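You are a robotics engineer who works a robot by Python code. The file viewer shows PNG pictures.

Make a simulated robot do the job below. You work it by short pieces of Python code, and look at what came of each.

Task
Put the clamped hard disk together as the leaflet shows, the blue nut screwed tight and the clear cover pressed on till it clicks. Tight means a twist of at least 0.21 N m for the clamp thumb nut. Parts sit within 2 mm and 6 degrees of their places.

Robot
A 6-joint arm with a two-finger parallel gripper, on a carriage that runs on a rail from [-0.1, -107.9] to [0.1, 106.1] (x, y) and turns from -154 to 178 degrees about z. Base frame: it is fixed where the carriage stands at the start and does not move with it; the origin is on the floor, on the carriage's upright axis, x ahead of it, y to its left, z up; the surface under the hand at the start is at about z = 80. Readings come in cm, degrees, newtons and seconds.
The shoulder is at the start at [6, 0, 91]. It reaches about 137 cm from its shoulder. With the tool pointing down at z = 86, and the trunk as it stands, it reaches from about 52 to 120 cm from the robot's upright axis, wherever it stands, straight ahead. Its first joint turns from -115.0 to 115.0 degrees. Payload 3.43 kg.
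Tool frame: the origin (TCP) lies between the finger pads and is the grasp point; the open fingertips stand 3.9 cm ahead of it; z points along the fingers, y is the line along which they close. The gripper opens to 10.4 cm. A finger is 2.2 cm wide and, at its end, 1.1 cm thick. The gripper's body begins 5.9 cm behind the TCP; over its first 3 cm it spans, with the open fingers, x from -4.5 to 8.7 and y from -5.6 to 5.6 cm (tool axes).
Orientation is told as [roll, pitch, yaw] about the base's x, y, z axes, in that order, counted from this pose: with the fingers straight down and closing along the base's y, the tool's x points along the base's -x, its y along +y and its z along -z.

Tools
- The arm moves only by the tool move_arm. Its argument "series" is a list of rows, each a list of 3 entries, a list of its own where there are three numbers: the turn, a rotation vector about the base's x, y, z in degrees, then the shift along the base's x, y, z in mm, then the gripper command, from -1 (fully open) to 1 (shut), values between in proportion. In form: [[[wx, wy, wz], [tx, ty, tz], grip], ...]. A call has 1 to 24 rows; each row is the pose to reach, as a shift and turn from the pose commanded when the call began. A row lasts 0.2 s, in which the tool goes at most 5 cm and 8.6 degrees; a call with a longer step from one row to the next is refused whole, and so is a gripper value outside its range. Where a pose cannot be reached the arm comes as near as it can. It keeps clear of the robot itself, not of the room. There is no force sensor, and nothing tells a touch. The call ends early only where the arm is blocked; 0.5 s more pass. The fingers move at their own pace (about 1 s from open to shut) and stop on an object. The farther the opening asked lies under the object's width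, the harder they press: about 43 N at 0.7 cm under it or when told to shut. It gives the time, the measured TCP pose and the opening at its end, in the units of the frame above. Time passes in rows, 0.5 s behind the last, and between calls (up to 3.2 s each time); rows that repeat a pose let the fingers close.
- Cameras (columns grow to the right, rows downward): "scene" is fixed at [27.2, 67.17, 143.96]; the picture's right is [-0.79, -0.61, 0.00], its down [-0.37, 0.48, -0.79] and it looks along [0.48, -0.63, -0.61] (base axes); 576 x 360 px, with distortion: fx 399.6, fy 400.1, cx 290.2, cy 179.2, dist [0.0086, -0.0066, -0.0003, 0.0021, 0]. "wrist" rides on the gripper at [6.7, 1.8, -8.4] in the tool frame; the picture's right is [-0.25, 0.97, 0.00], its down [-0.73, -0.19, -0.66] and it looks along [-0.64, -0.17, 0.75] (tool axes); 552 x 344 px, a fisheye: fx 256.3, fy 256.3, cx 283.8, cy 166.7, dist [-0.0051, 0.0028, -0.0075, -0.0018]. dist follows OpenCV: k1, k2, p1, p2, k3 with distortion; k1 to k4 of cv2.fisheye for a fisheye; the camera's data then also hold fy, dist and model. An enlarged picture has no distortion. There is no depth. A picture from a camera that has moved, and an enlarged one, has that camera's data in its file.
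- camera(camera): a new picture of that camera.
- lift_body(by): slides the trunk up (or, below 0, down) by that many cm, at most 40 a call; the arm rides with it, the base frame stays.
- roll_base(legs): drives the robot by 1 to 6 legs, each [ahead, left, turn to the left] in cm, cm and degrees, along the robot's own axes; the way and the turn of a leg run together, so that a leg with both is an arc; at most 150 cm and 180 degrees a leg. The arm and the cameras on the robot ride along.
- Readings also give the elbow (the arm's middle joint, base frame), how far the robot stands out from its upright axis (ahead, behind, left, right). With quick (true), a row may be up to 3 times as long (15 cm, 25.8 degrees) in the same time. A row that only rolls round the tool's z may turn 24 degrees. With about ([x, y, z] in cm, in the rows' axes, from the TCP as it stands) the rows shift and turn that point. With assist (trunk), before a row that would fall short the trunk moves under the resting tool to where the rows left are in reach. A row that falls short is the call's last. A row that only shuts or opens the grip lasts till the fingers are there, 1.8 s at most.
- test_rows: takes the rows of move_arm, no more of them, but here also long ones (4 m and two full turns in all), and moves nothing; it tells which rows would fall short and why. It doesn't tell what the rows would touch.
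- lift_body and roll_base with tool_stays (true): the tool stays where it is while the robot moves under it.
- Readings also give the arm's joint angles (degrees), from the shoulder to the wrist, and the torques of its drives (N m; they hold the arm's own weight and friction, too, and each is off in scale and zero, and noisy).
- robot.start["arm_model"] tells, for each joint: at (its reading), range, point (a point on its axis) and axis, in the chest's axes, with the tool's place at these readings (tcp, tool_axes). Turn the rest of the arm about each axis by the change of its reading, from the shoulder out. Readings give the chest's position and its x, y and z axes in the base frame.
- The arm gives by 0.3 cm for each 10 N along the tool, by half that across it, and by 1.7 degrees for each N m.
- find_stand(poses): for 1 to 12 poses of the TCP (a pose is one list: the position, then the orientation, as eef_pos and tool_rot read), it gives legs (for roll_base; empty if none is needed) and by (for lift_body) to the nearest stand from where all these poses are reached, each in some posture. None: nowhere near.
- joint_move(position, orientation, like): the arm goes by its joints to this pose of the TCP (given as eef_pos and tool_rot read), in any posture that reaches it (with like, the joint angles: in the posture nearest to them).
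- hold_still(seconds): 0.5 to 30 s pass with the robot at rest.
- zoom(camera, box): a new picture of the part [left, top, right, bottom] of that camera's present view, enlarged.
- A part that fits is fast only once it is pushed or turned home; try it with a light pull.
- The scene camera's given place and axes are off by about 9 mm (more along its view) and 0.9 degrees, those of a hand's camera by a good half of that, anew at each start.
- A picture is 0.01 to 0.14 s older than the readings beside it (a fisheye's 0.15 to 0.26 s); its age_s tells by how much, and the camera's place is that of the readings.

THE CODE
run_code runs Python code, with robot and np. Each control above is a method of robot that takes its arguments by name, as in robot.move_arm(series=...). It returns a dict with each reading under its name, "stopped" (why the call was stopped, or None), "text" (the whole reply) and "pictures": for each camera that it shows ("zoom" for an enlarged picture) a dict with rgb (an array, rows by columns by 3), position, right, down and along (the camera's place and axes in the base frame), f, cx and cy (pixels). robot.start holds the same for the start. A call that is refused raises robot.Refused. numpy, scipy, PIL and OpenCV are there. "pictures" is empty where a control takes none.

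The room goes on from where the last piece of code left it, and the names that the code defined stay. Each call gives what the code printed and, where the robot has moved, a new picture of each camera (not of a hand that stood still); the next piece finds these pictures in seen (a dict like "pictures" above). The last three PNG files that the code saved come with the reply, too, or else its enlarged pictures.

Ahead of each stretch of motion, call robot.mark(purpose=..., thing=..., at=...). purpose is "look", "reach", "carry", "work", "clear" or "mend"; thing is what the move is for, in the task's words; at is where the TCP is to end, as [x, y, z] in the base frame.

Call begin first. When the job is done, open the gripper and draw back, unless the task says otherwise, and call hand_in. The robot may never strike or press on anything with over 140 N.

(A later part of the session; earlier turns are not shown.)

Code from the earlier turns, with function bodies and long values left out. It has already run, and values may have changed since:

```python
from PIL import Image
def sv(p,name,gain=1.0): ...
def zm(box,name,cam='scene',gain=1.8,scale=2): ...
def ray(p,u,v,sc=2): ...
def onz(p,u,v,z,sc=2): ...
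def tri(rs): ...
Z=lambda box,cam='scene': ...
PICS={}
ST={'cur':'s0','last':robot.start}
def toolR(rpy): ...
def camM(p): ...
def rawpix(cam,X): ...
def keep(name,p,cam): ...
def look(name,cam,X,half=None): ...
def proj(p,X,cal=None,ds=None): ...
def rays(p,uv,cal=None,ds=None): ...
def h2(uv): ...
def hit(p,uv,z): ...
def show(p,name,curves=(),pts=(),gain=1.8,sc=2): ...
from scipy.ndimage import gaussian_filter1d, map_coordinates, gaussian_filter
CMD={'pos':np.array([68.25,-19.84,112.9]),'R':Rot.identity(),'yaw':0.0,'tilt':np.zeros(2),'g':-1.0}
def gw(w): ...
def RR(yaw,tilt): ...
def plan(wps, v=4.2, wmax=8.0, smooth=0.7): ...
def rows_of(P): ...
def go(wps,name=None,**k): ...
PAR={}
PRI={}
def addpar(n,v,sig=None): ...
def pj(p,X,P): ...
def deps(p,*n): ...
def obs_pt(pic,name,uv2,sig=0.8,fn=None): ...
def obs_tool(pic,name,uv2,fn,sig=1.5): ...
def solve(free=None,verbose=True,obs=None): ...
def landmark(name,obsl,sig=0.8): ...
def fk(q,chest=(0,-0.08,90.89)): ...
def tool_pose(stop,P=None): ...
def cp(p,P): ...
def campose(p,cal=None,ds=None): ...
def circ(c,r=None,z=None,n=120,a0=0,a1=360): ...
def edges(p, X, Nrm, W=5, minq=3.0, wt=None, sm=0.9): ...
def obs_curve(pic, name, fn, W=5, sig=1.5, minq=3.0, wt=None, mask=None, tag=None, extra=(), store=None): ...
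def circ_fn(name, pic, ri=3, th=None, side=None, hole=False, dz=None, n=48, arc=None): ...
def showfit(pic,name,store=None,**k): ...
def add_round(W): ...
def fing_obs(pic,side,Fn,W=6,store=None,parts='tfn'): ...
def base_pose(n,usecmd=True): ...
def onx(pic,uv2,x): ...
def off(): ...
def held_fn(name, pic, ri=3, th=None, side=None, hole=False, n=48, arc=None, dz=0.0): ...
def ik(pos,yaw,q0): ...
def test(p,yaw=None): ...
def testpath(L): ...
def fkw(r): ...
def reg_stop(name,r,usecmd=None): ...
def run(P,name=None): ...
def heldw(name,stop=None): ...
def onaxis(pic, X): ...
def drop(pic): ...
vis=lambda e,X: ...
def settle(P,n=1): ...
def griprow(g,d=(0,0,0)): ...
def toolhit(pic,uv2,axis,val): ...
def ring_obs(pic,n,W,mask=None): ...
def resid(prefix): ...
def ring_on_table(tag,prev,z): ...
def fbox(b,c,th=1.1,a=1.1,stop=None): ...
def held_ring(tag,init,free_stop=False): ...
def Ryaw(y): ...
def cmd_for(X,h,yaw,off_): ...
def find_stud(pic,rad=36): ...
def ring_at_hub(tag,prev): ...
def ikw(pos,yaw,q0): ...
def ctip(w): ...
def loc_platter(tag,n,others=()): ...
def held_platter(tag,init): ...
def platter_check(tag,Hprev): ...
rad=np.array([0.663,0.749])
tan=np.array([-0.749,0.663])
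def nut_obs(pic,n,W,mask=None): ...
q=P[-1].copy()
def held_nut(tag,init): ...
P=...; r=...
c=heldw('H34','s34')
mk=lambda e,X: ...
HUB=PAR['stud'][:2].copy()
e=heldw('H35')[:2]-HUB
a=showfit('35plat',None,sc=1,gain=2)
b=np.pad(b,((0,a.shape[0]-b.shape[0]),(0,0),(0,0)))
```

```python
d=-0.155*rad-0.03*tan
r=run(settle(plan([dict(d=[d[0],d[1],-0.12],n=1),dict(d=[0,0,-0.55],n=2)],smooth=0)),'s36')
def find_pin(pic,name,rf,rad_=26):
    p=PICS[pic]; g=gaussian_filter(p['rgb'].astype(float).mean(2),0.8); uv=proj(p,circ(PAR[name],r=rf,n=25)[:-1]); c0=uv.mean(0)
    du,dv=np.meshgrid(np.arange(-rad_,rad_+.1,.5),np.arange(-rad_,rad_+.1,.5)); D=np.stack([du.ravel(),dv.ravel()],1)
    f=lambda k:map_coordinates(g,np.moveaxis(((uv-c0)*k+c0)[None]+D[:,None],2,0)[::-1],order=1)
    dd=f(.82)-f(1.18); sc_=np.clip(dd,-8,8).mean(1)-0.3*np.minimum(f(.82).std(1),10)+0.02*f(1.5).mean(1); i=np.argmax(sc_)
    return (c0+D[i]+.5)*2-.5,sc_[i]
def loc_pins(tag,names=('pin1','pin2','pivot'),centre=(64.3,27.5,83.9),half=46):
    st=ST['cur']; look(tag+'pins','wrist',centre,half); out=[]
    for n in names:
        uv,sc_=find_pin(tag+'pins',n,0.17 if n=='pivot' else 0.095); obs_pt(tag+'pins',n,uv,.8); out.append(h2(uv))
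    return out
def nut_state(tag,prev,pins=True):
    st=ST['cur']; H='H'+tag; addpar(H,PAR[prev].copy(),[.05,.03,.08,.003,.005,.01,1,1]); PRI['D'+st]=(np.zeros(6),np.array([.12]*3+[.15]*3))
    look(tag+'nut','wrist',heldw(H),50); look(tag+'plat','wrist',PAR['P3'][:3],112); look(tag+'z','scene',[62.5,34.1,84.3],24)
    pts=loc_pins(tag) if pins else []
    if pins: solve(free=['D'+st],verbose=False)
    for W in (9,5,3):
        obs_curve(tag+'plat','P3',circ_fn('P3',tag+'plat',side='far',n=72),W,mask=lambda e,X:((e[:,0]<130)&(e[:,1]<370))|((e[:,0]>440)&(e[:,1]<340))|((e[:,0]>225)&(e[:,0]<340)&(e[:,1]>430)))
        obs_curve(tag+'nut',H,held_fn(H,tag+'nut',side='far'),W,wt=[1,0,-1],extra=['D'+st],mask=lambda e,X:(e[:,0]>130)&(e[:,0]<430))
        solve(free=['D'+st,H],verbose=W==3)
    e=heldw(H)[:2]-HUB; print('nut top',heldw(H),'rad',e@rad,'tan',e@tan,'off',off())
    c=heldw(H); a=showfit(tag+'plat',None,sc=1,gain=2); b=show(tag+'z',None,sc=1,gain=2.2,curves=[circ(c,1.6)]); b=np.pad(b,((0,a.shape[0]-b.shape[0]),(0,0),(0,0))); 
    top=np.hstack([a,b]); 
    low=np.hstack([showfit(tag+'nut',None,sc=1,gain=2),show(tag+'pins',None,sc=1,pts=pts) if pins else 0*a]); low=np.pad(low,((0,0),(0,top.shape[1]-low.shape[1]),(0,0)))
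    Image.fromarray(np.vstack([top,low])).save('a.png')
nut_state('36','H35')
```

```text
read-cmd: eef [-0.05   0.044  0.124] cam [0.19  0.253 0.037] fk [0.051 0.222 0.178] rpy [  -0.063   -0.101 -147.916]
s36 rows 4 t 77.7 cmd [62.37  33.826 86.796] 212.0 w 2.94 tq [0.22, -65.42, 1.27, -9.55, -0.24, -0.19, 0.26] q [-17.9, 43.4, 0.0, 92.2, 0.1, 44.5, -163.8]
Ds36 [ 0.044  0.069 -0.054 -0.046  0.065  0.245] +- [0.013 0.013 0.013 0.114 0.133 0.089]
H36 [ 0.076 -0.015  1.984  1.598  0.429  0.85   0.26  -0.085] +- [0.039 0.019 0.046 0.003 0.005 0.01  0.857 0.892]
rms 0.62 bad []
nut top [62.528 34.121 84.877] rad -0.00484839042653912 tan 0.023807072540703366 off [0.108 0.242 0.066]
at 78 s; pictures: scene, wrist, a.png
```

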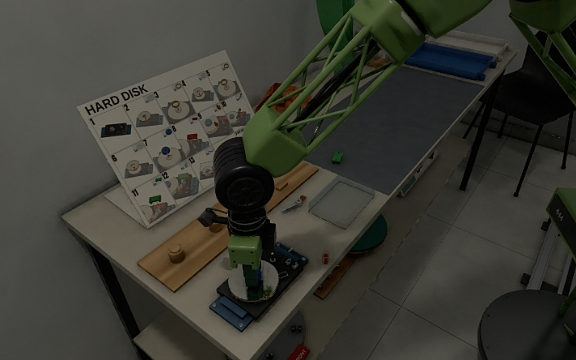

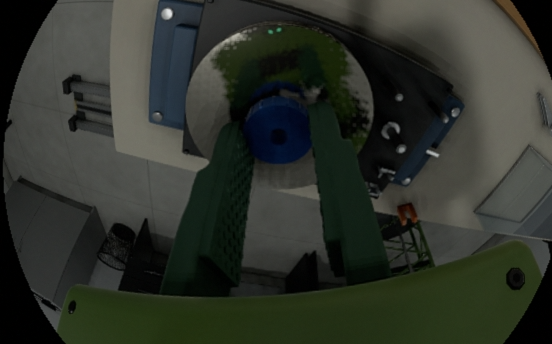

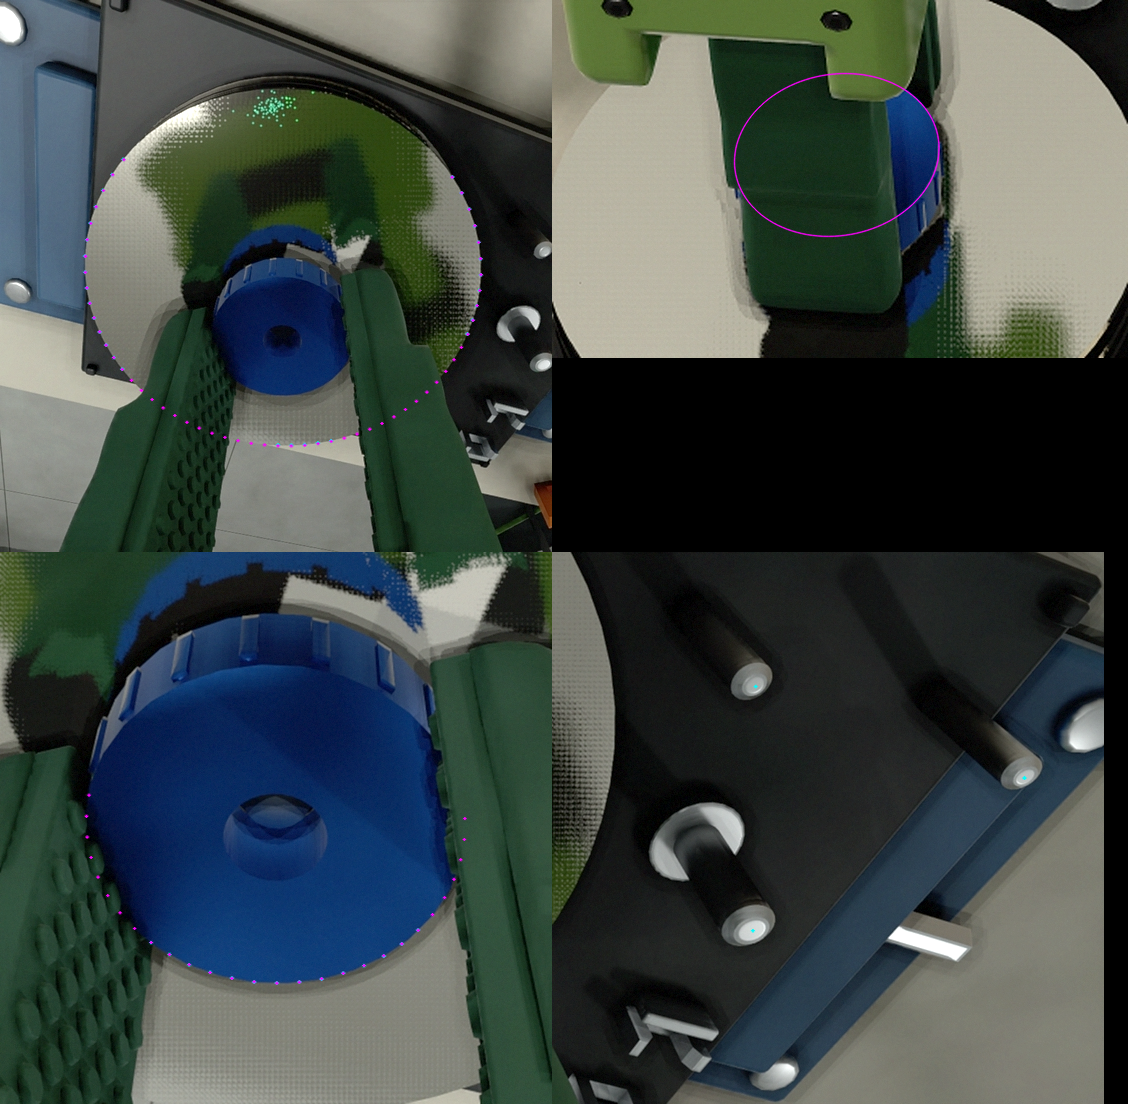

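```python
def screw(dyaw,dz,h=(0.11,-0.01,0),step=8.3,dxy=(0,0)):
    n=int(np.ceil(abs(dyaw)/step)); h=np.array(h,float); c=CMD['pos']+Ryaw(CMD['yaw'])@h; P=[]
    for k in range(1,n+1):
        y=CMD['yaw']+dyaw*k/n; P.append(np.r_[c-Ryaw(y)@h+np.r_[dxy,dz]*k/n,y,0,0,CMD['g']])
    return np.array(P)
robot.mark(purpose='work',thing='blue nut',at=[62.5,34.1,86.4])
r=run(settle(screw(-75,-0.05)),'s37'); nut_state('37','H36',pins=False)
```

```text
read-cmd: eef [-0.04   0.219  0.034] cam [ 0.112  0.11  -0.007] fk [0.061 0.18  0.264] rpy [ -0.511  -0.194 137.638]
s37 rows 11 t 80.1 cmd [62.37  33.961 86.746] 137.0 w 2.94 tq [1.3, -62.73, 1.48, -7.01, 0.34, 0.8, 0.07] q [-17.9, 43.3, 0.0, 92.4, 0.3, 43.8, -89.4]
Ds37 [ 0.017  0.036 -0.021 -0.003 -0.004  0.   ] +- [0.015 0.017 0.018 0.145 0.143 0.15 ]
H37 [ 0.075 -0.016  1.978  1.598  0.429  0.85   0.282 -0.092] +- [0.039 0.019 0.046 0.003 0.005 0.01  0.857 0.892]
rms 0.36 bad []
nut top [62.505 34.145 84.851] rad -0.0019682746052769604 tan 0.057962548531062495 off [0.061 0.205 0.083]
at 80 s; pictures: scene, wrist, a.png
```

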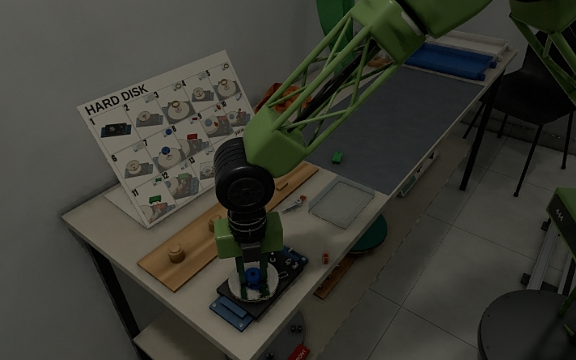

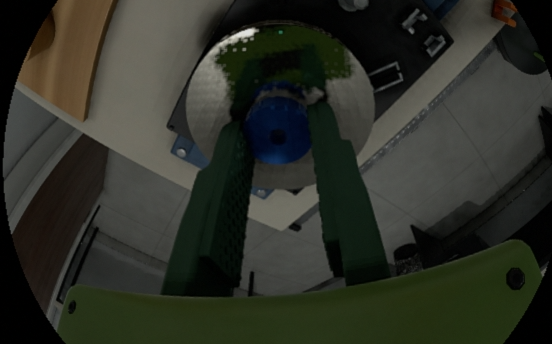

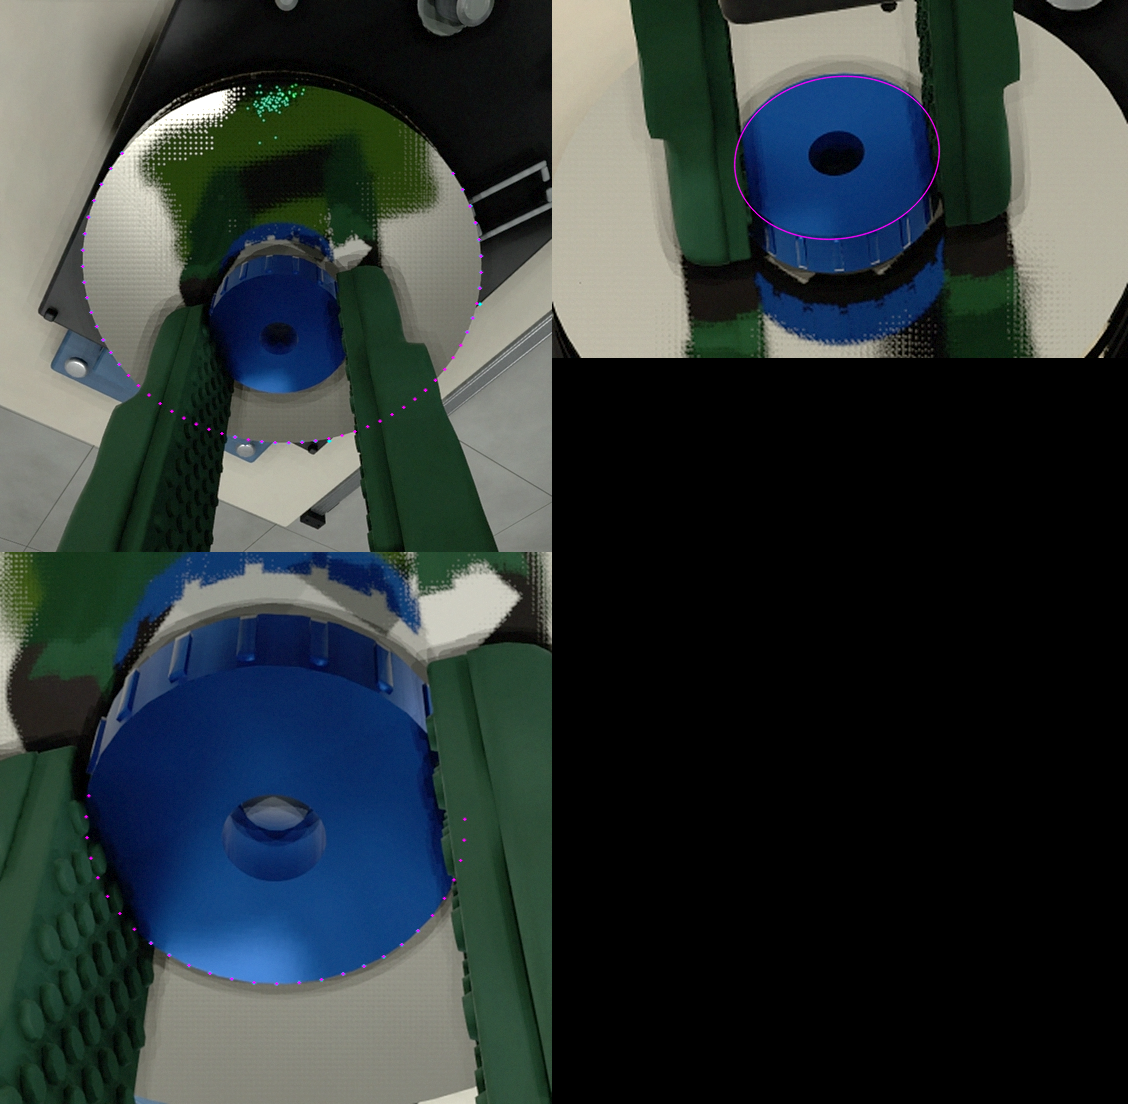

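```python
P=screw(-256,-0.10,h=(0.075,-0.015,0),step=20,dxy=-0.07*rad)
try:
    r=run(settle(P),'s38')
except robot.Refused as ex:
    print('refused',ex)
if ST['cur']=='s38': nut_state('38','H37',pins=False)
```

```text
read-cmd: eef [0.114 0.055 0.054] cam [0.162 0.252 0.026] fk [0.141 0.156 0.177] rpy [  -0.059    0.132 -118.82 ]
s38 rows 14 t 83.3 cmd [62.366 33.795 86.646] -119.0 w 2.94 tq [2.03, -64.44, 0.34, -7.41, -0.07, 1.01, -0.17] q [-17.8, 43.4, 0.0, 92.4, 0.1, 44.1, 167.1]
Ds38 [ 0.006  0.077 -0.023  0.007 -0.002 -0.   ] +- [0.015 0.015 0.017 0.143 0.144 0.15 ]
H38 [ 0.059 -0.016  1.947  1.598  0.429  0.85   0.285 -0.242] +- [0.039 0.018 0.046 0.003 0.005 0.01  0.856 0.892]
rms 0.4 bad []
nut top [62.525 34.091 84.768] rad -0.028837933421969025 tan 0.006407633383688277 off [0.145 0.231 0.069]
at 83 s; pictures: scene, wrist, a.png
```

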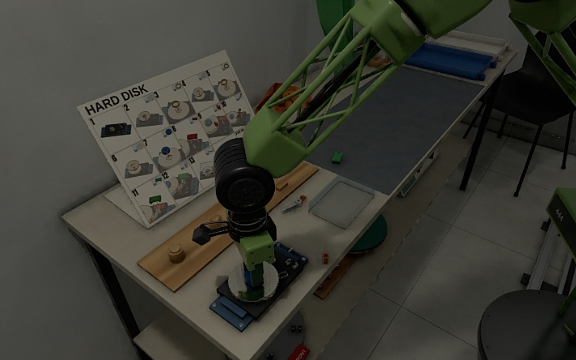

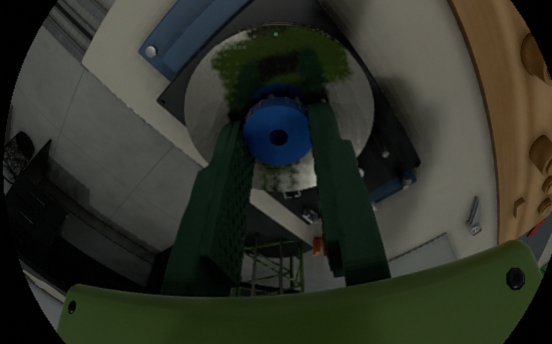

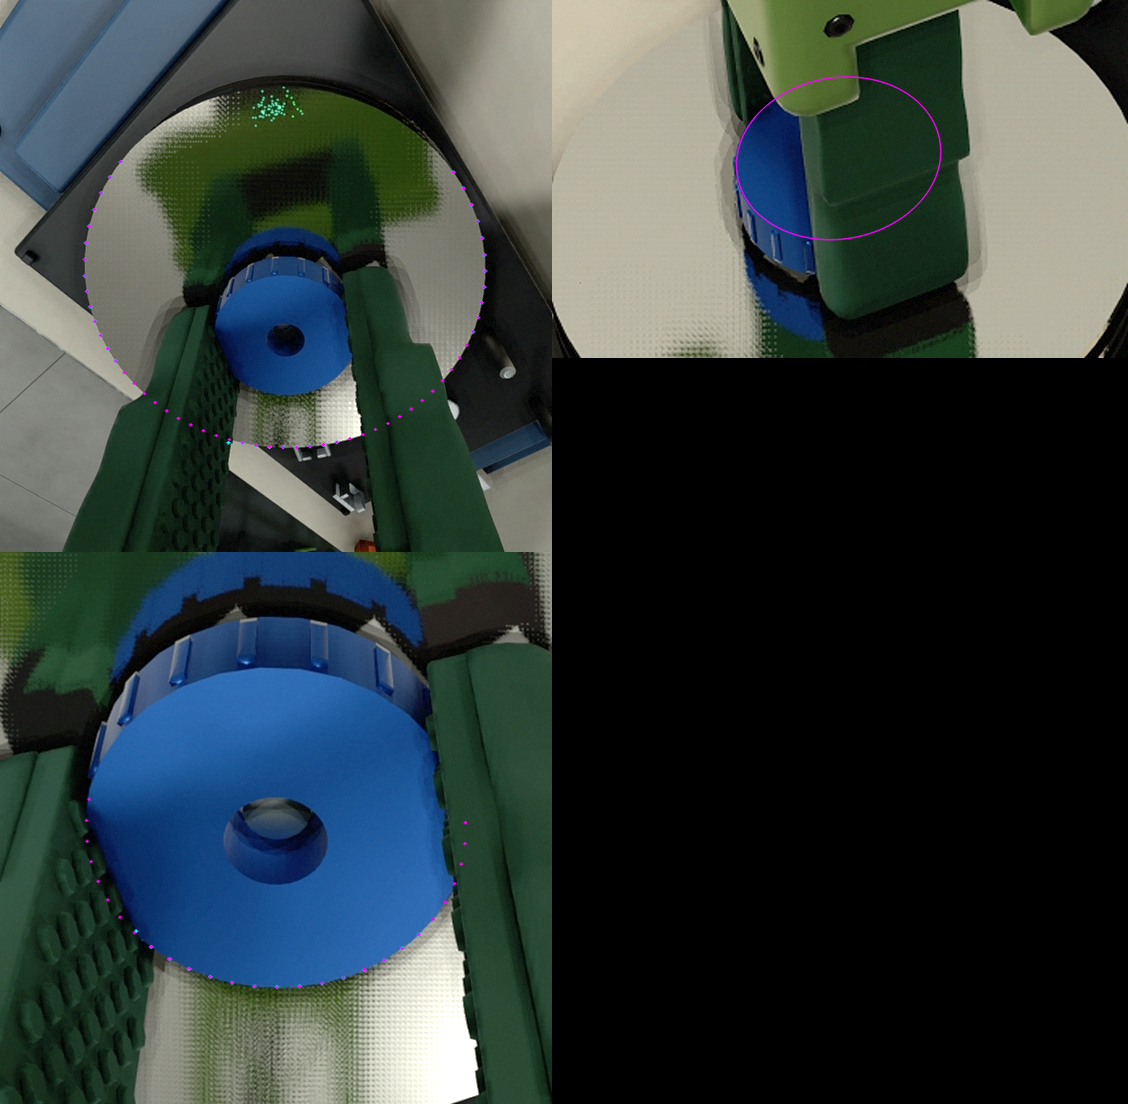

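```python
def rewind(to=214,dz=0.12,dxy=(0,0)):
    P0=griprow(gw(3.95),d=[0,0,dz]); n=int(np.ceil((to-CMD['yaw'])/23.9)); P=[P0[0]]
    for k in range(1,n+1):
        q=P0[0].copy(); q[3]=CMD['yaw']+(to-CMD['yaw'])*k/n; q[:2]+=np.array(dxy)*k/n; P.append(q)
    q=P0[0].copy(); return np.vstack([q,q,P[1:]])
r=run(settle(rewind(),1),'s39')
def nut_free(tag,z0):
    st=ST['cur']; n='N'+tag; addpar(n,[HUB[0],HUB[1],z0,1.598,.429],[.02,.02,.3,.003,.005]); PRI['D'+st]=(np.zeros(6),np.array([.12]*3+[.15]*3))
    look(tag+'nut','wrist',PAR[n][:3],50); look(tag+'plat','wrist',PAR['P3'][:3],112); look(tag+'z','scene',[62.5,34.1,84.3],24)
    for W in (9,5,3):
        obs_curve(tag+'plat','P3',circ_fn('P3',tag+'plat',side='far',n=72),W,mask=lambda e,X:((e[:,0]<120)&(e[:,1]<340))|((e[:,0]>450)&(e[:,1]<320))|((e[:,0]>225)&(e[:,0]<340)&(e[:,1]>420)))
        solve(free=['D'+st],verbose=False)
    for W in (14,6,3):
        obs_curve(tag+'nut',n,circ_fn(n,tag+'nut',side='far'),W,wt=[1,0,-1],mask=lambda e,X:(e[:,0]>110)&(e[:,0]<440)); solve(free=['D'+st,n],verbose=W==3)
    R,T=tool_pose(st); e=T[:2]-HUB; print('nut in tool',(PAR[n][:3]-T)@R,'tool rad',e@rad,'tan',e@tan,'off',off())
    a=showfit(tag+'nut',None,sc=1,gain=2); b=show(tag+'z',None,sc=1,gain=2.2,curves=[circ(PAR[n])]); b=np.pad(b,((0,a.shape[0]-b.shape[0]),(0,0),(0,0))); Image.fromarray(np.hstack([a,b])).save('a.png')
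nut_free('39',84.77)
```

```text
read-cmd: eef [-0.096  0.045 -0.016] cam [ 0.06   0.103 -0.054] fk [-0.047  0.111  0.074] rpy [   0.122   -0.29  -145.551]
s39 rows 17 t 87.9 cmd [62.366 33.795 86.766] 214.0 w 4.01 tq [1.59, -67.05, 1.3, -11.21, -0.04, -0.68, 0.17] q [-17.9, 43.4, 0.0, 92.4, 0.0, 44.5, -166.1]
Ds39 [ 0.055  0.037 -0.022  0.014  0.001 -0.001] +- [0.018 0.014 0.021 0.143 0.146 0.15 ]
N39 [62.545 34.119 84.815  1.598  0.429] +- [0.019 0.011 0.036 0.003 0.005]
rms 0.25 bad []
nut in tool [ 0.248 -0.083  1.936] tool rad -0.2457589412997306 tan -0.008832354673859481 off [ 0.027  0.123 -0.014]
at 88 s; pictures: scene, wrist, a.png
```

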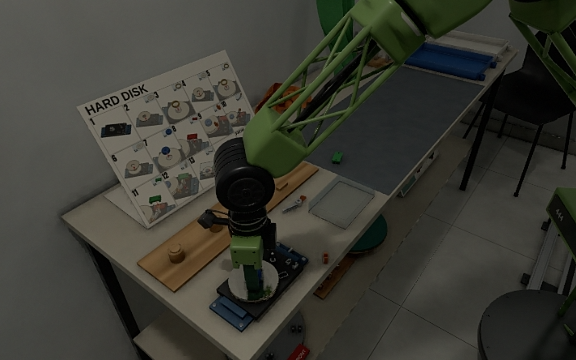

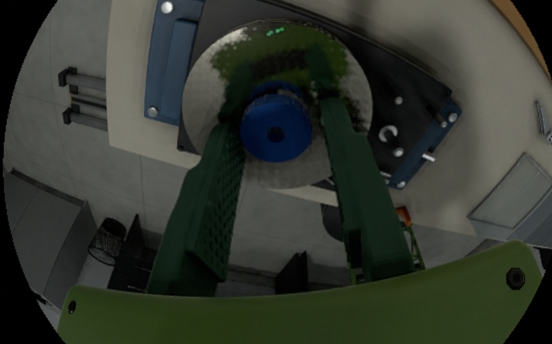

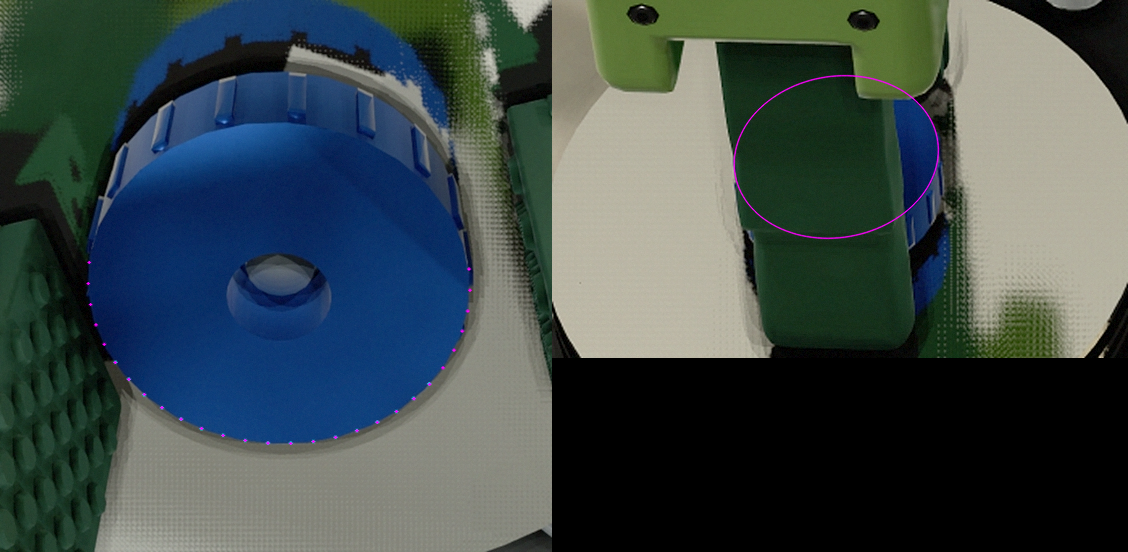

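```python
d=0.21*rad
q=griprow(gw(3.5),d=[d[0],d[1],0.14]); q2=q.copy(); q2[0,6]=gw(2.6)
r=run(np.vstack([q,q2,q2]),'s40')
r=run(settle(screw(-334,-0.116,h=(0.02,0,0),step=21)),'s41')
addpar('H40',[0.02,-.015,2.08,1.598,.429,.93,0,0]); nut_state('41','H40',pins=False)
```

```text
read-cmd: eef [ 0.025  0.007 -0.016] cam [-0.03   0.137 -0.169] fk [-0.023  0.096 -0.024] rpy [   0.009    0.081 -145.694]
s40 rows 3 t 89.6 cmd [62.505 33.953 86.906] 214.0 w 3.17 tq [0.71, -73.4, 1.24, -14.36, -0.05, -0.49, 0.16] q [-17.9, 43.4, 0.0, 92.3, -0.1, 44.2, -165.9]
   read-cmd: eef [ 0.108  0.063 -0.09 ] cam [ 0.12   0.216 -0.001] fk [0.032 0.24  0.13 ] rpy [  -0.026   -0.019 -119.905]
s41 rows 17 t 93.8 cmd [62.512 33.947 86.79 ] -120.0 w 2.98 tq [0.43, -70.98, 1.39, -10.07, 0.03, 0.05, 0.19] q [-17.9, 43.5, 0.0, 92.0, 0.1, 44.5, 168.2]
Ds41 [-0.003  0.067 -0.043  0.009  0.005 -0.   ] +- [0.016 0.016 0.017 0.142 0.144 0.15 ]
H41 [-0.029 -0.003  2.008  1.598  0.429  0.93  -0.249 -0.524] +- [0.039 0.019 0.046 0.003 0.005 0.01  0.857 0.899]
rms 0.36 bad []
nut top [62.577 34.164 84.758] rad 0.060054095283930034 tan 0.015701908854256937 off [ 0.084  0.24  -0.024]
at 94 s; pictures: scene, wrist, a.png
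```

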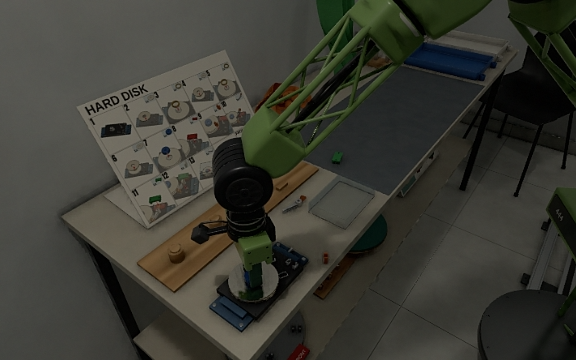

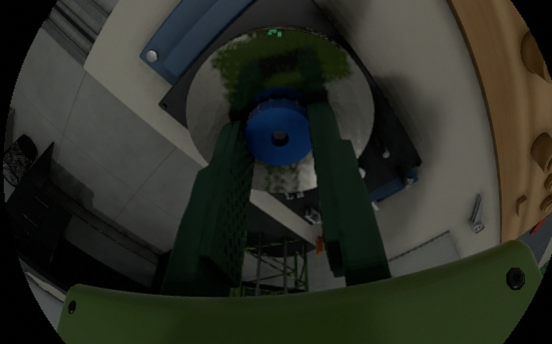

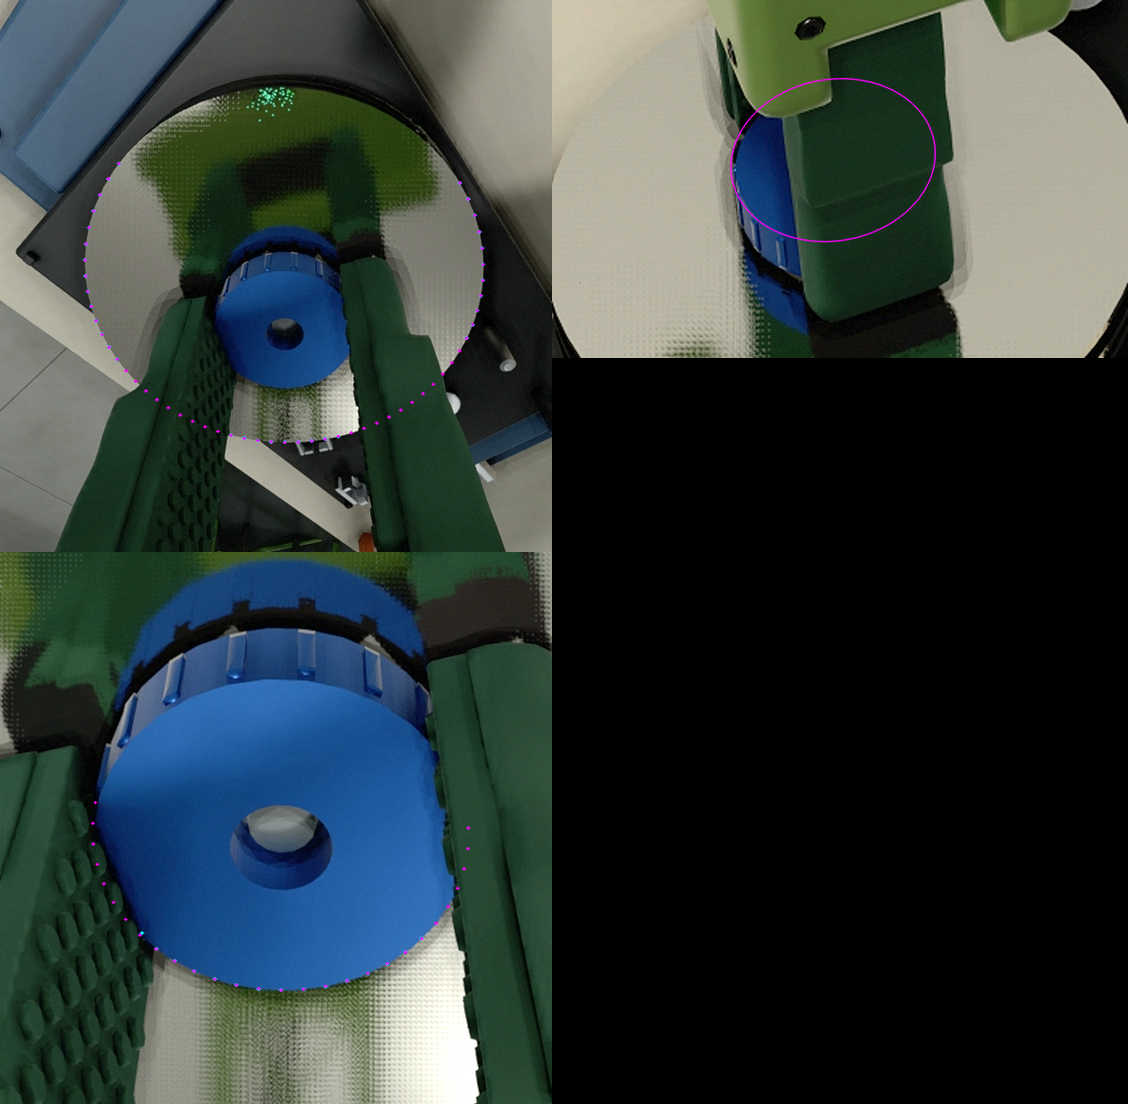

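```python
def gapview(pics,zs):
    out=[]
    for n,z in zip(pics,zs):
        cs=[circ([HUB[0],HUB[1],zz,1.6],a0=70,a1=112) for zz in z]
        a=show(n,None,sc=4,gain=3,curves=cs); out.append(a[620:1400,660:1160])
    Image.fromarray(np.hstack(out)).save('a.png')
zs=[[84.7,83.52]]*2
gapview(['38z','41z'],zs)
p=PICS['41z']
for ang in (105,):
    print([ (z,(proj(p,circ([HUB[0],HUB[1],z,1.6],a0=ang,a1=ang,n=1))[0]+.5)*4-.5-[660,620]) for z in (84.7,83.52)])
```

```text
[(84.7, array([294.71, 325.62])), (83.52, array([317.349, 518.139]))]
at 94 s; pictures: a.png
```

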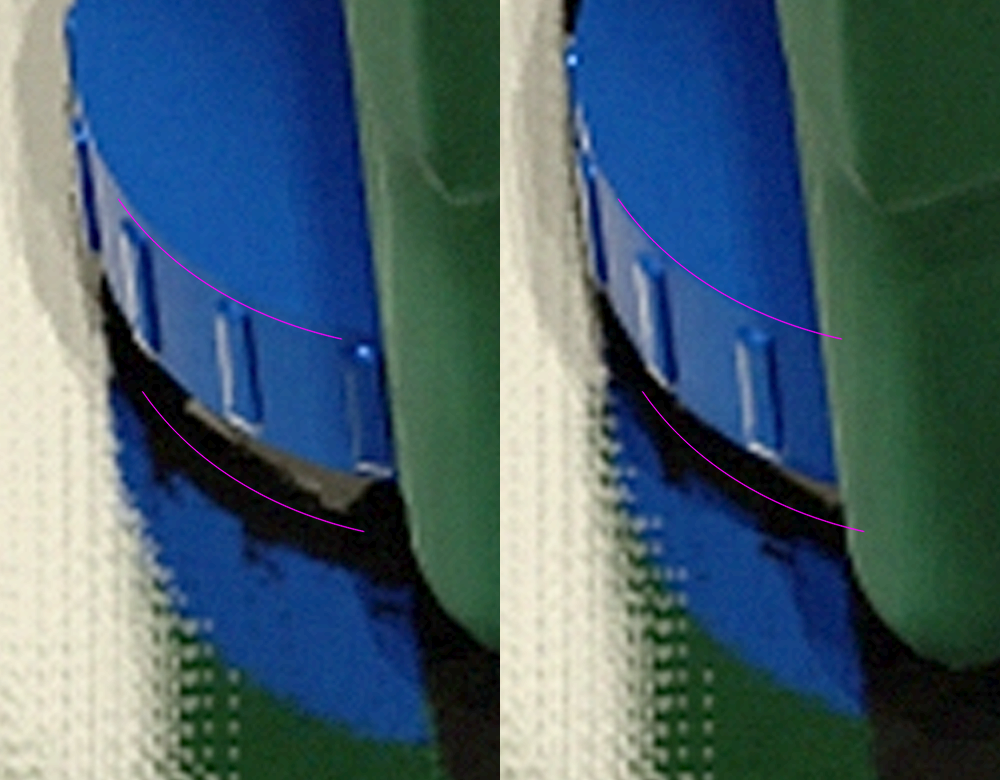

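```python
def regrip(name,to=214):
    P=rewind(to=to,dz=0.0); q=P[-1].copy(); q[6]=gw(2.6)
    return run(np.vstack([P,q]),name)
r=regrip('s42')
r=run(settle(screw(-334,-0.11,h=(0.0,0,0),step=21)),'s43')
look('43z','scene',[62.5,34.1,84.3],24); gapview(['41z','43z'],zs)
```

```text
read-cmd: eef [-0.092  0.023  0.01 ] cam [-0.012  0.027  0.09 ] fk [0.014 0.086 0.307] rpy [  -0.195   -0.266 -145.702]
s42 rows 17 t 100.2 cmd [62.512 33.947 86.79 ] 214.0 w 3.18 tq [1.11, -64.59, 2.07, -9.83, -0.19, -0.56, 0.21] q [-17.8, 43.4, 0.0, 92.0, 0.3, 44.8, -166.3]
   read-cmd: eef [-0.022  0.163 -0.01 ] cam [ 0.01   0.237 -0.058] fk [0.128 0.209 0.123] rpy [  -0.098    0.438 -120.098]
s43 rows 17 t 104.5 cmd [62.512 33.947 86.68 ] -120.0 w 2.98 tq [3.4, -64.49, 0.56, -6.49, -0.79, 1.0, 0.3] q [-17.8, 43.5, 0.0, 92.2, 0.3, 43.9, 168.2]
at 105 s; pictures: scene, wrist, a.png
```

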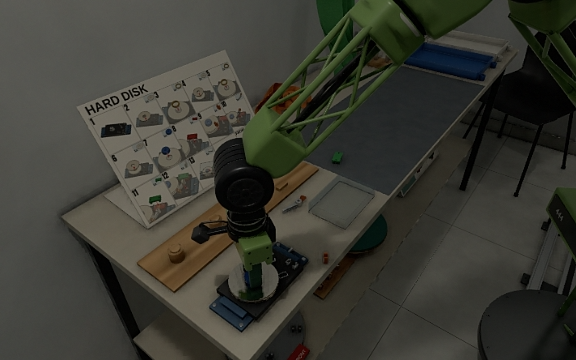

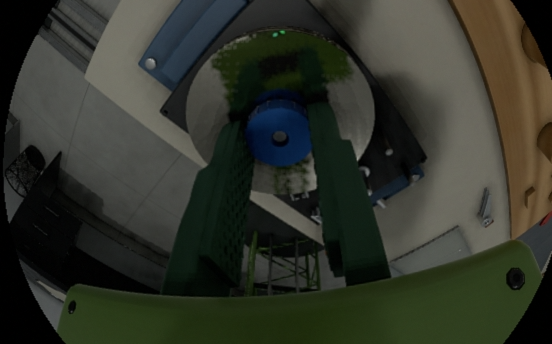

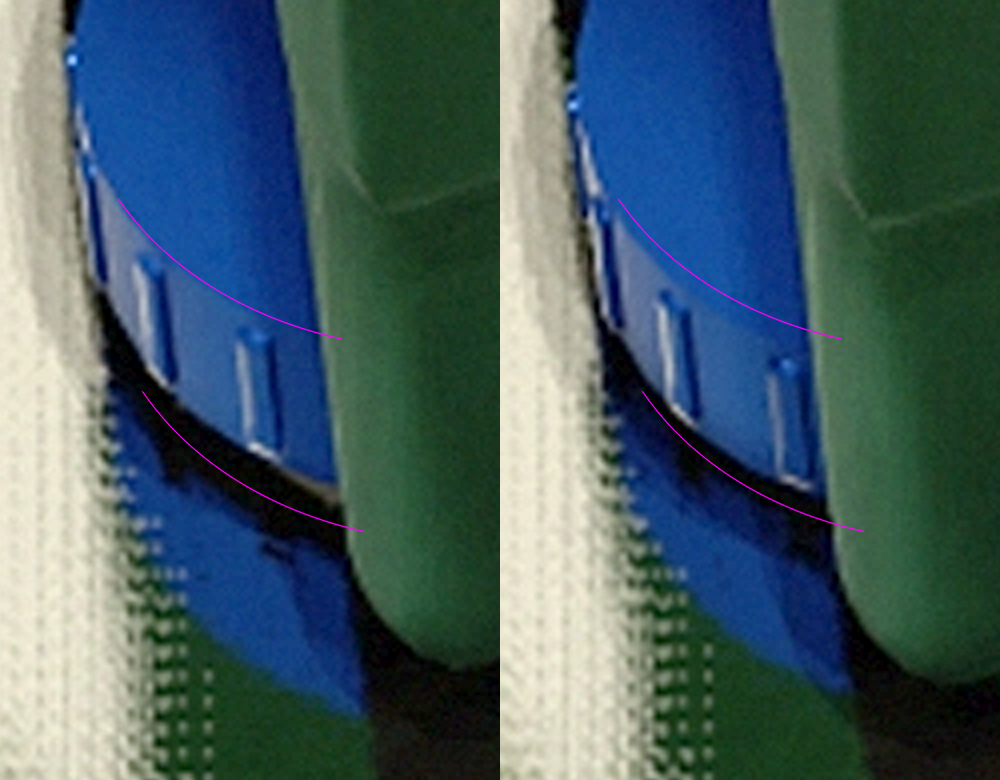

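```python
r=regrip('s44')
def tq7(r): return r['joint torques'][6]-0.17, r['joint angles'][6]-ikw(CMD['pos'],CMD['yaw'],r['joint angles'])[6]
for k,dy in enumerate((-230,-104)):
    r=run(screw(dy,0.1*dy/360,h=(0.0,0,0),step=21),'s45_%d'%k); print('torque, lag',tq7(r))
    if tq7(r)[0]>0.25 or not r['ok']: break
look('45z','scene',[62.5,34.1,84.3],24); gapview(['43z','45z'],zs)
```

```text
read-cmd: eef [ 0.008  0.043 -0.02 ] cam [-0.003  0.233  0.022] fk [-0.103  0.1   -0.017] rpy [   0.005   -0.255 -145.732]
s44 rows 17 t 110.4 cmd [62.512 33.947 86.68 ] 214.0 w 3.19 tq [1.28, -67.8, 1.58, -12.29, -0.09, -0.54, 0.1] q [-17.9, 43.6, 0.0, 92.2, 0.1, 44.5, -166.0]
   read-cmd: eef [-0.142  0.053 -0.126] cam [-0.208  0.071 -0.005] fk [-0.152  0.215  0.033] rpy [ -0.226   0.025 -15.884]
s45_0 rows 11 t 113.5 cmd [62.512 33.947 86.616] -16.0 w 2.95 tq [4.43, -69.67, 1.27, -10.93, -1.08, -0.13, -0.07] q [-18.0, 43.6, 0.0, 92.2, -0.1, 44.4, 64.5]
torque, lag (-0.24000000000000002, np.float64(0.1964946426809746))
   read-cmd: eef [ 0.108  0.183 -0.177] cam [ 0.105  0.327 -0.055] fk [ 0.139  0.192 -0.015] rpy [  -0.198    0.22  -120.237]
s45_1 rows 5 t 115.0 cmd [62.512 33.947 86.587] -120.0 w 2.95 tq [3.8, -68.03, 0.94, -8.98, -0.35, 0.43, 0.1] q [-17.8, 43.7, 0.0, 92.1, 0.3, 44.1, 168.3]
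torque, lag (-0.07, np.float64(-0.00486511328088568))
at 115 s; pictures: scene, wrist, a.png
```

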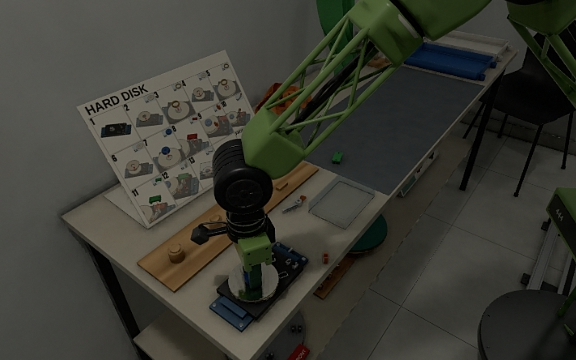

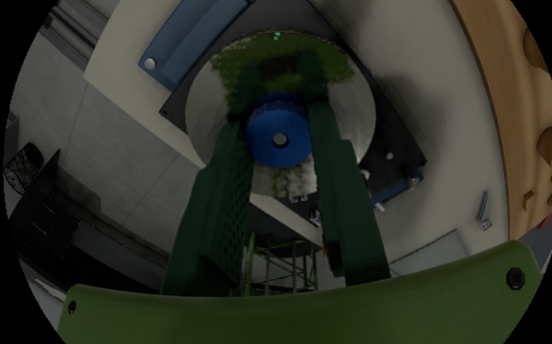

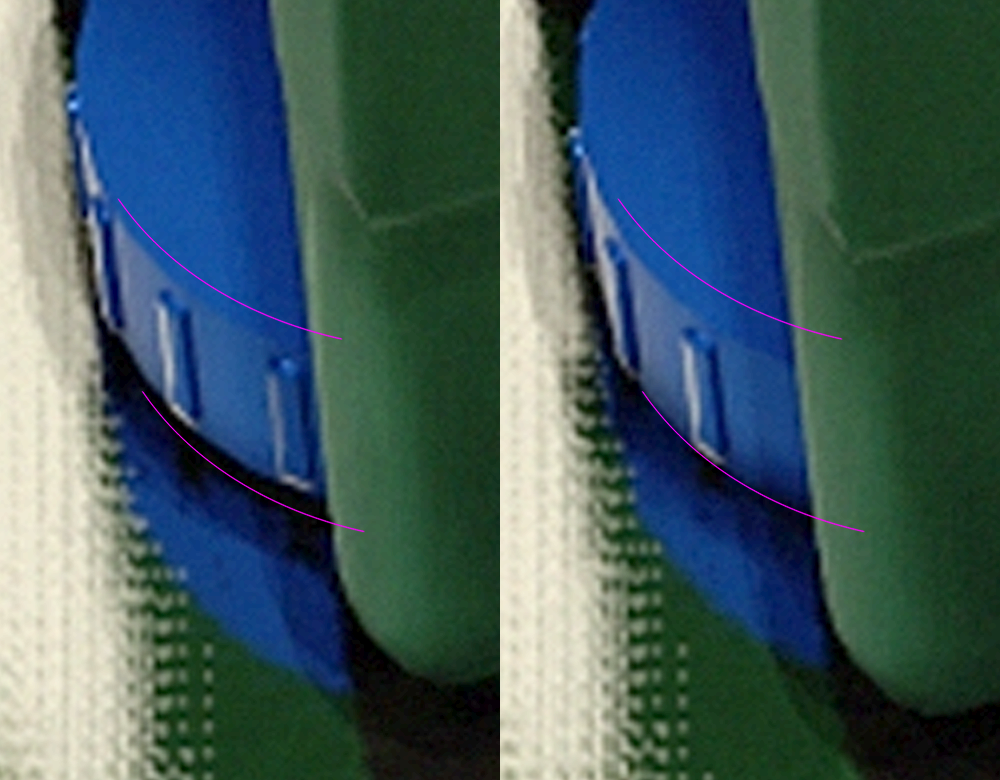

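```python
r=regrip('s46',to=150)
look('46n','wrist',[HUB[0],HUB[1],84.45],50)
import io,contextlib
for k,dy in enumerate((-45,-22,-22,-22,-22,-22,-22,-22)):
    with contextlib.redirect_stdout(io.StringIO()): r=run(settle(screw(dy,0.1*dy/360,h=(0.0,0,0),step=15)),'s47_%d'%k)
    print(CMD['yaw'],'torque, lag',np.round(tq7(r),2),r['gripper_width'],r['joint torques'],r['ok'])
    if tq7(r)[0]>0.2 or not r['ok']: break
look('47z','scene',[62.5,34.1,84.3],24); look('47n','wrist',[HUB[0],HUB[1],84.45],50)
Image.fromarray(np.hstack([show('46n',None,sc=1),show('47n',None,sc=1)])).save('a.png'); show('47z','b.png',sc=1)
```

```text
read-cmd: eef [ 0.088  0.043 -0.047] cam [ 0.173  0.034 -0.103] fk [0.042 0.182 0.058] rpy [ -0.185  -0.313 150.133]
s46 rows 15 t 119.9 cmd [62.512 33.947 86.587] 150.0 w 2.95 tq [1.06, -66.98, 1.5, -8.81, -0.1, 0.57, 0.08] q [-17.8, 43.6, 0.0, 92.2, 0.5, 44.1, -102.2]
105.0 torque, lag [ 0.1 -0.3] 2.95 [1.8, -73.57, 1.74, -12.75, -0.29, -0.74, 0.27] True
83.0 torque, lag [-0.03 -0.  ] 2.95 [0.58, -70.61, 1.78, -13.39, 0.19, -0.7, 0.14] True
61.0 torque, lag [-0.34  0.1 ] 2.95 [1.89, -70.16, 0.51, -12.94, -0.16, -0.58, -0.17] True
39.0 torque, lag [-0.01  0.2 ] 2.95 [1.87, -67.82, 1.77, -11.26, -0.11, -0.46, 0.16] True
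17.0 torque, lag [-0.02  0.5 ] 2.95 [1.0, -64.92, 1.33, -8.23, 0.1, 0.16, 0.15] True
-5.0 torque, lag [-0.2  0.2] 2.95 [3.42, -67.8, 2.35, -11.6, -0.12, -0.47, -0.03] True
-27.0 torque, lag [ 0.33 -0.2 ] 3.11 [0.6, -67.73, 1.37, -9.03, 0.23, -0.09, 0.5] True
at 127 s; pictures: scene, wrist, a.png, b.png
```

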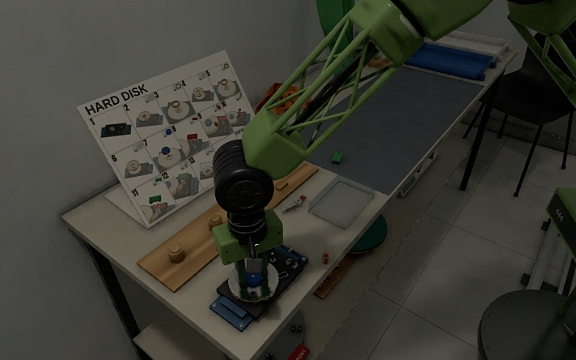

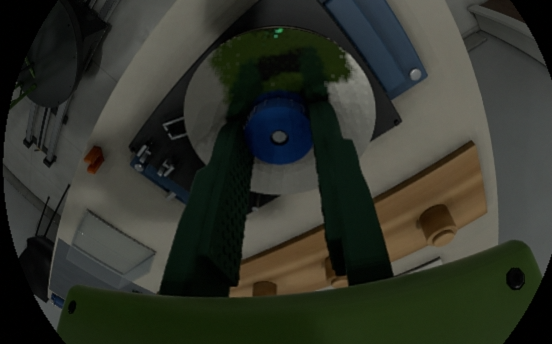

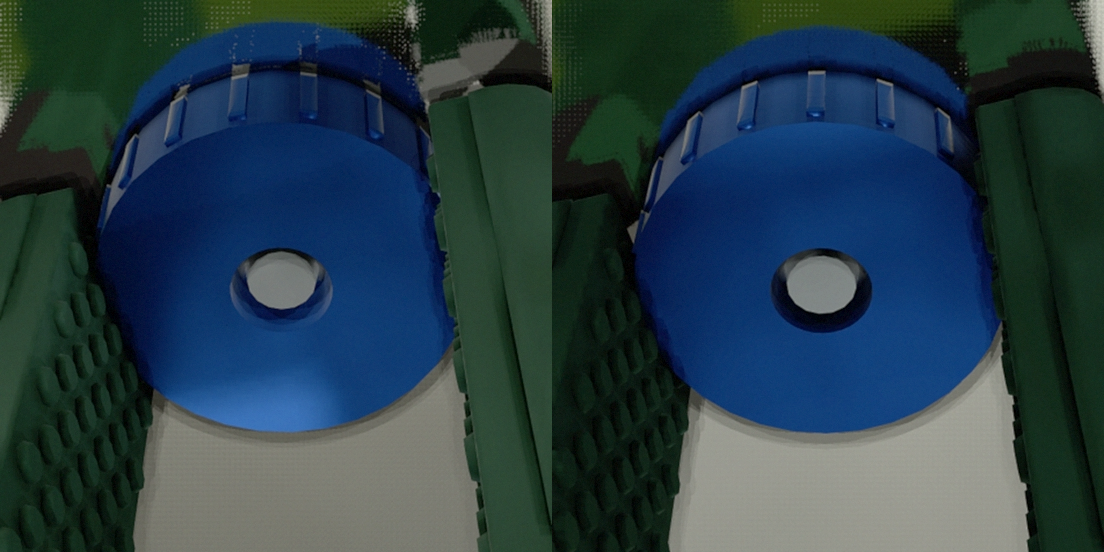

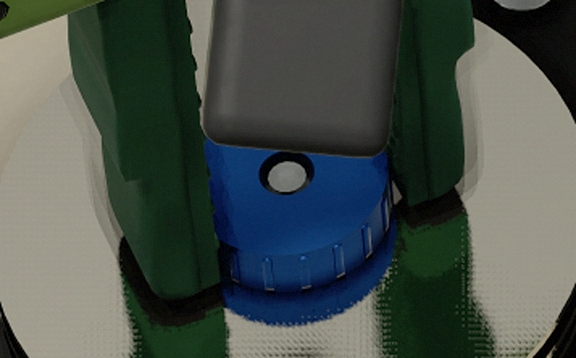

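```python
q=griprow(gw(2.2)); P=np.vstack([q,q,q,q]); P[1,3]-=3; P[2:,3]-=6
r=run(P,'s48'); print(tq7(r))
look('48z','scene',[62.5,34.1,84.3],24); look('48n','wrist',[HUB[0],HUB[1],84.45],50)
Image.fromarray(np.hstack([show('47n',None,sc=1),show('48n',None,sc=1)])).save('a.png')
Image.fromarray(np.hstack([show(n,None,sc=3,gain=3)[600:1000,600:1200] for n in ['47z','48z']])).save('b.png')
```

```text
read-cmd: eef [ 0.038  0.043 -0.078] cam [-0.003  0.101 -0.009] fk [0.02  0.221 0.178] rpy [ -0.059  -0.35  -32.079]
s48 rows 4 t 127.6 cmd [62.512 33.947 86.538] -33.0 w 3.11 tq [1.5, -67.97, 1.44, -9.03, 0.34, -0.05, 0.64] q [-18.0, 43.6, 0.0, 92.1, -0.5, 44.3, 80.9]
(0.47, np.float64(-0.40378521590774596))
at 128 s; pictures: scene, wrist, a.png, b.png
```

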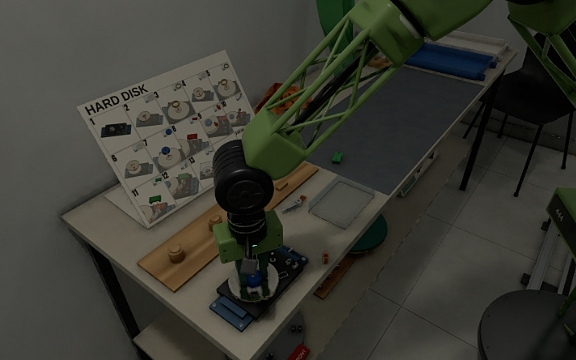

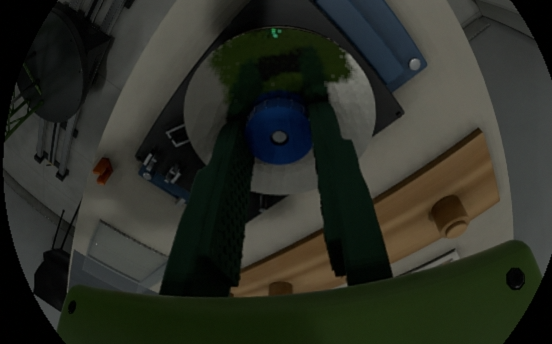

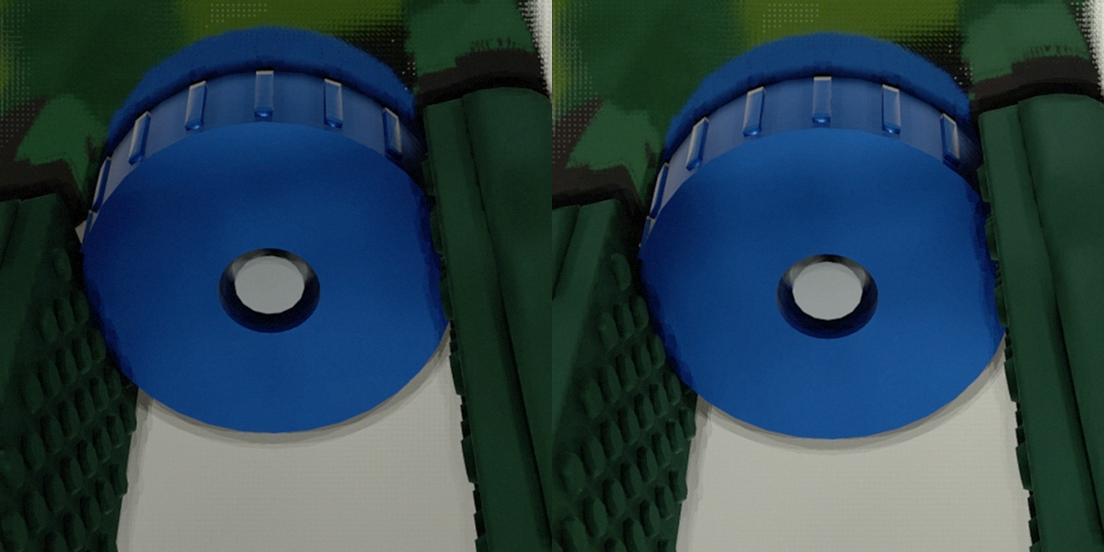

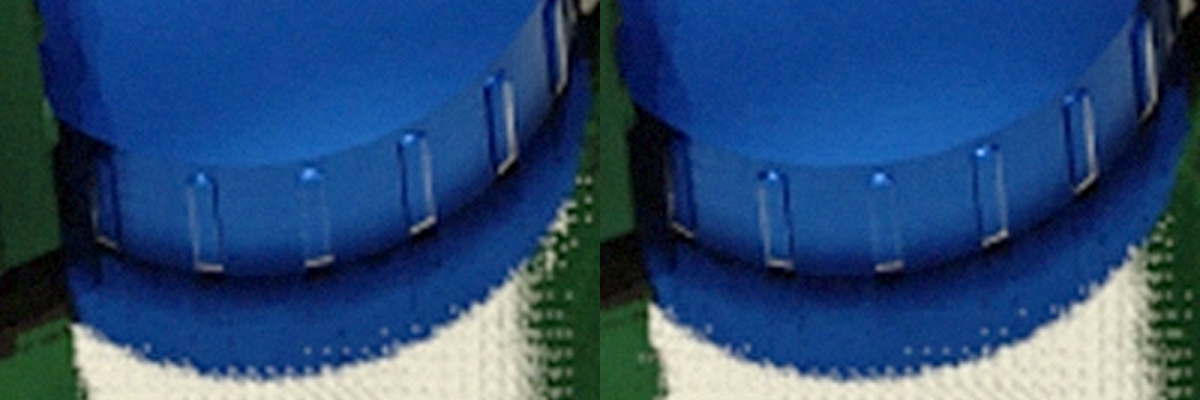

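```python
q=griprow(gw(2.2)); P=np.vstack([q,q]); P[:,3]-=5
r=run(P,'s49'); print(tq7(r))
look('49red','scene',[83.7,-9,80.5],30); look('49green','scene',[73.3,-13.2,81],24)
for n in ['r1','r2','g1','g2','matc','pin1','pin2','pivot']: print(n,PAR[n])
a=show('49red',None,sc=2,pts=[proj(PICS['49red'],[PAR['r1'],PAR['r2']])]); Image.fromarray(a).save('a.png'); show('49green','b.png',gain=2.5)
show('0red','c.png')
```

```text
read-cmd: eef [ 0.028  0.043 -0.078] cam [0.088 0.155 0.046] fk [-0.009  0.238  0.178] rpy [ -0.031  -0.312 -36.683]
s49 rows 2 t 128.2 cmd [62.512 33.947 86.538] -38.0 w 3.11 tq [1.85, -67.57, 1.33, -9.62, 0.47, 0.28, 0.78] q [-18.0, 43.6, 0.0, 92.1, -0.4, 44.3, 85.4]
(0.61, np.float64(-0.9038684970101798))
r1 [ 82.787 -10.486  80.364]
r2 [84.642 -7.64  80.359]
g1 [ 73.815 -14.942  81.077]
g2 [ 72.706 -11.728  81.088]
matc [91.477 -7.585 79.942]
pin1 [65.898 25.694 83.81 ]
pin2 [65.888 29.104 83.811]
pivot [63.348 27.394 84.024]
at 128 s; pictures: scene, wrist, a.png, b.png, c.png
```

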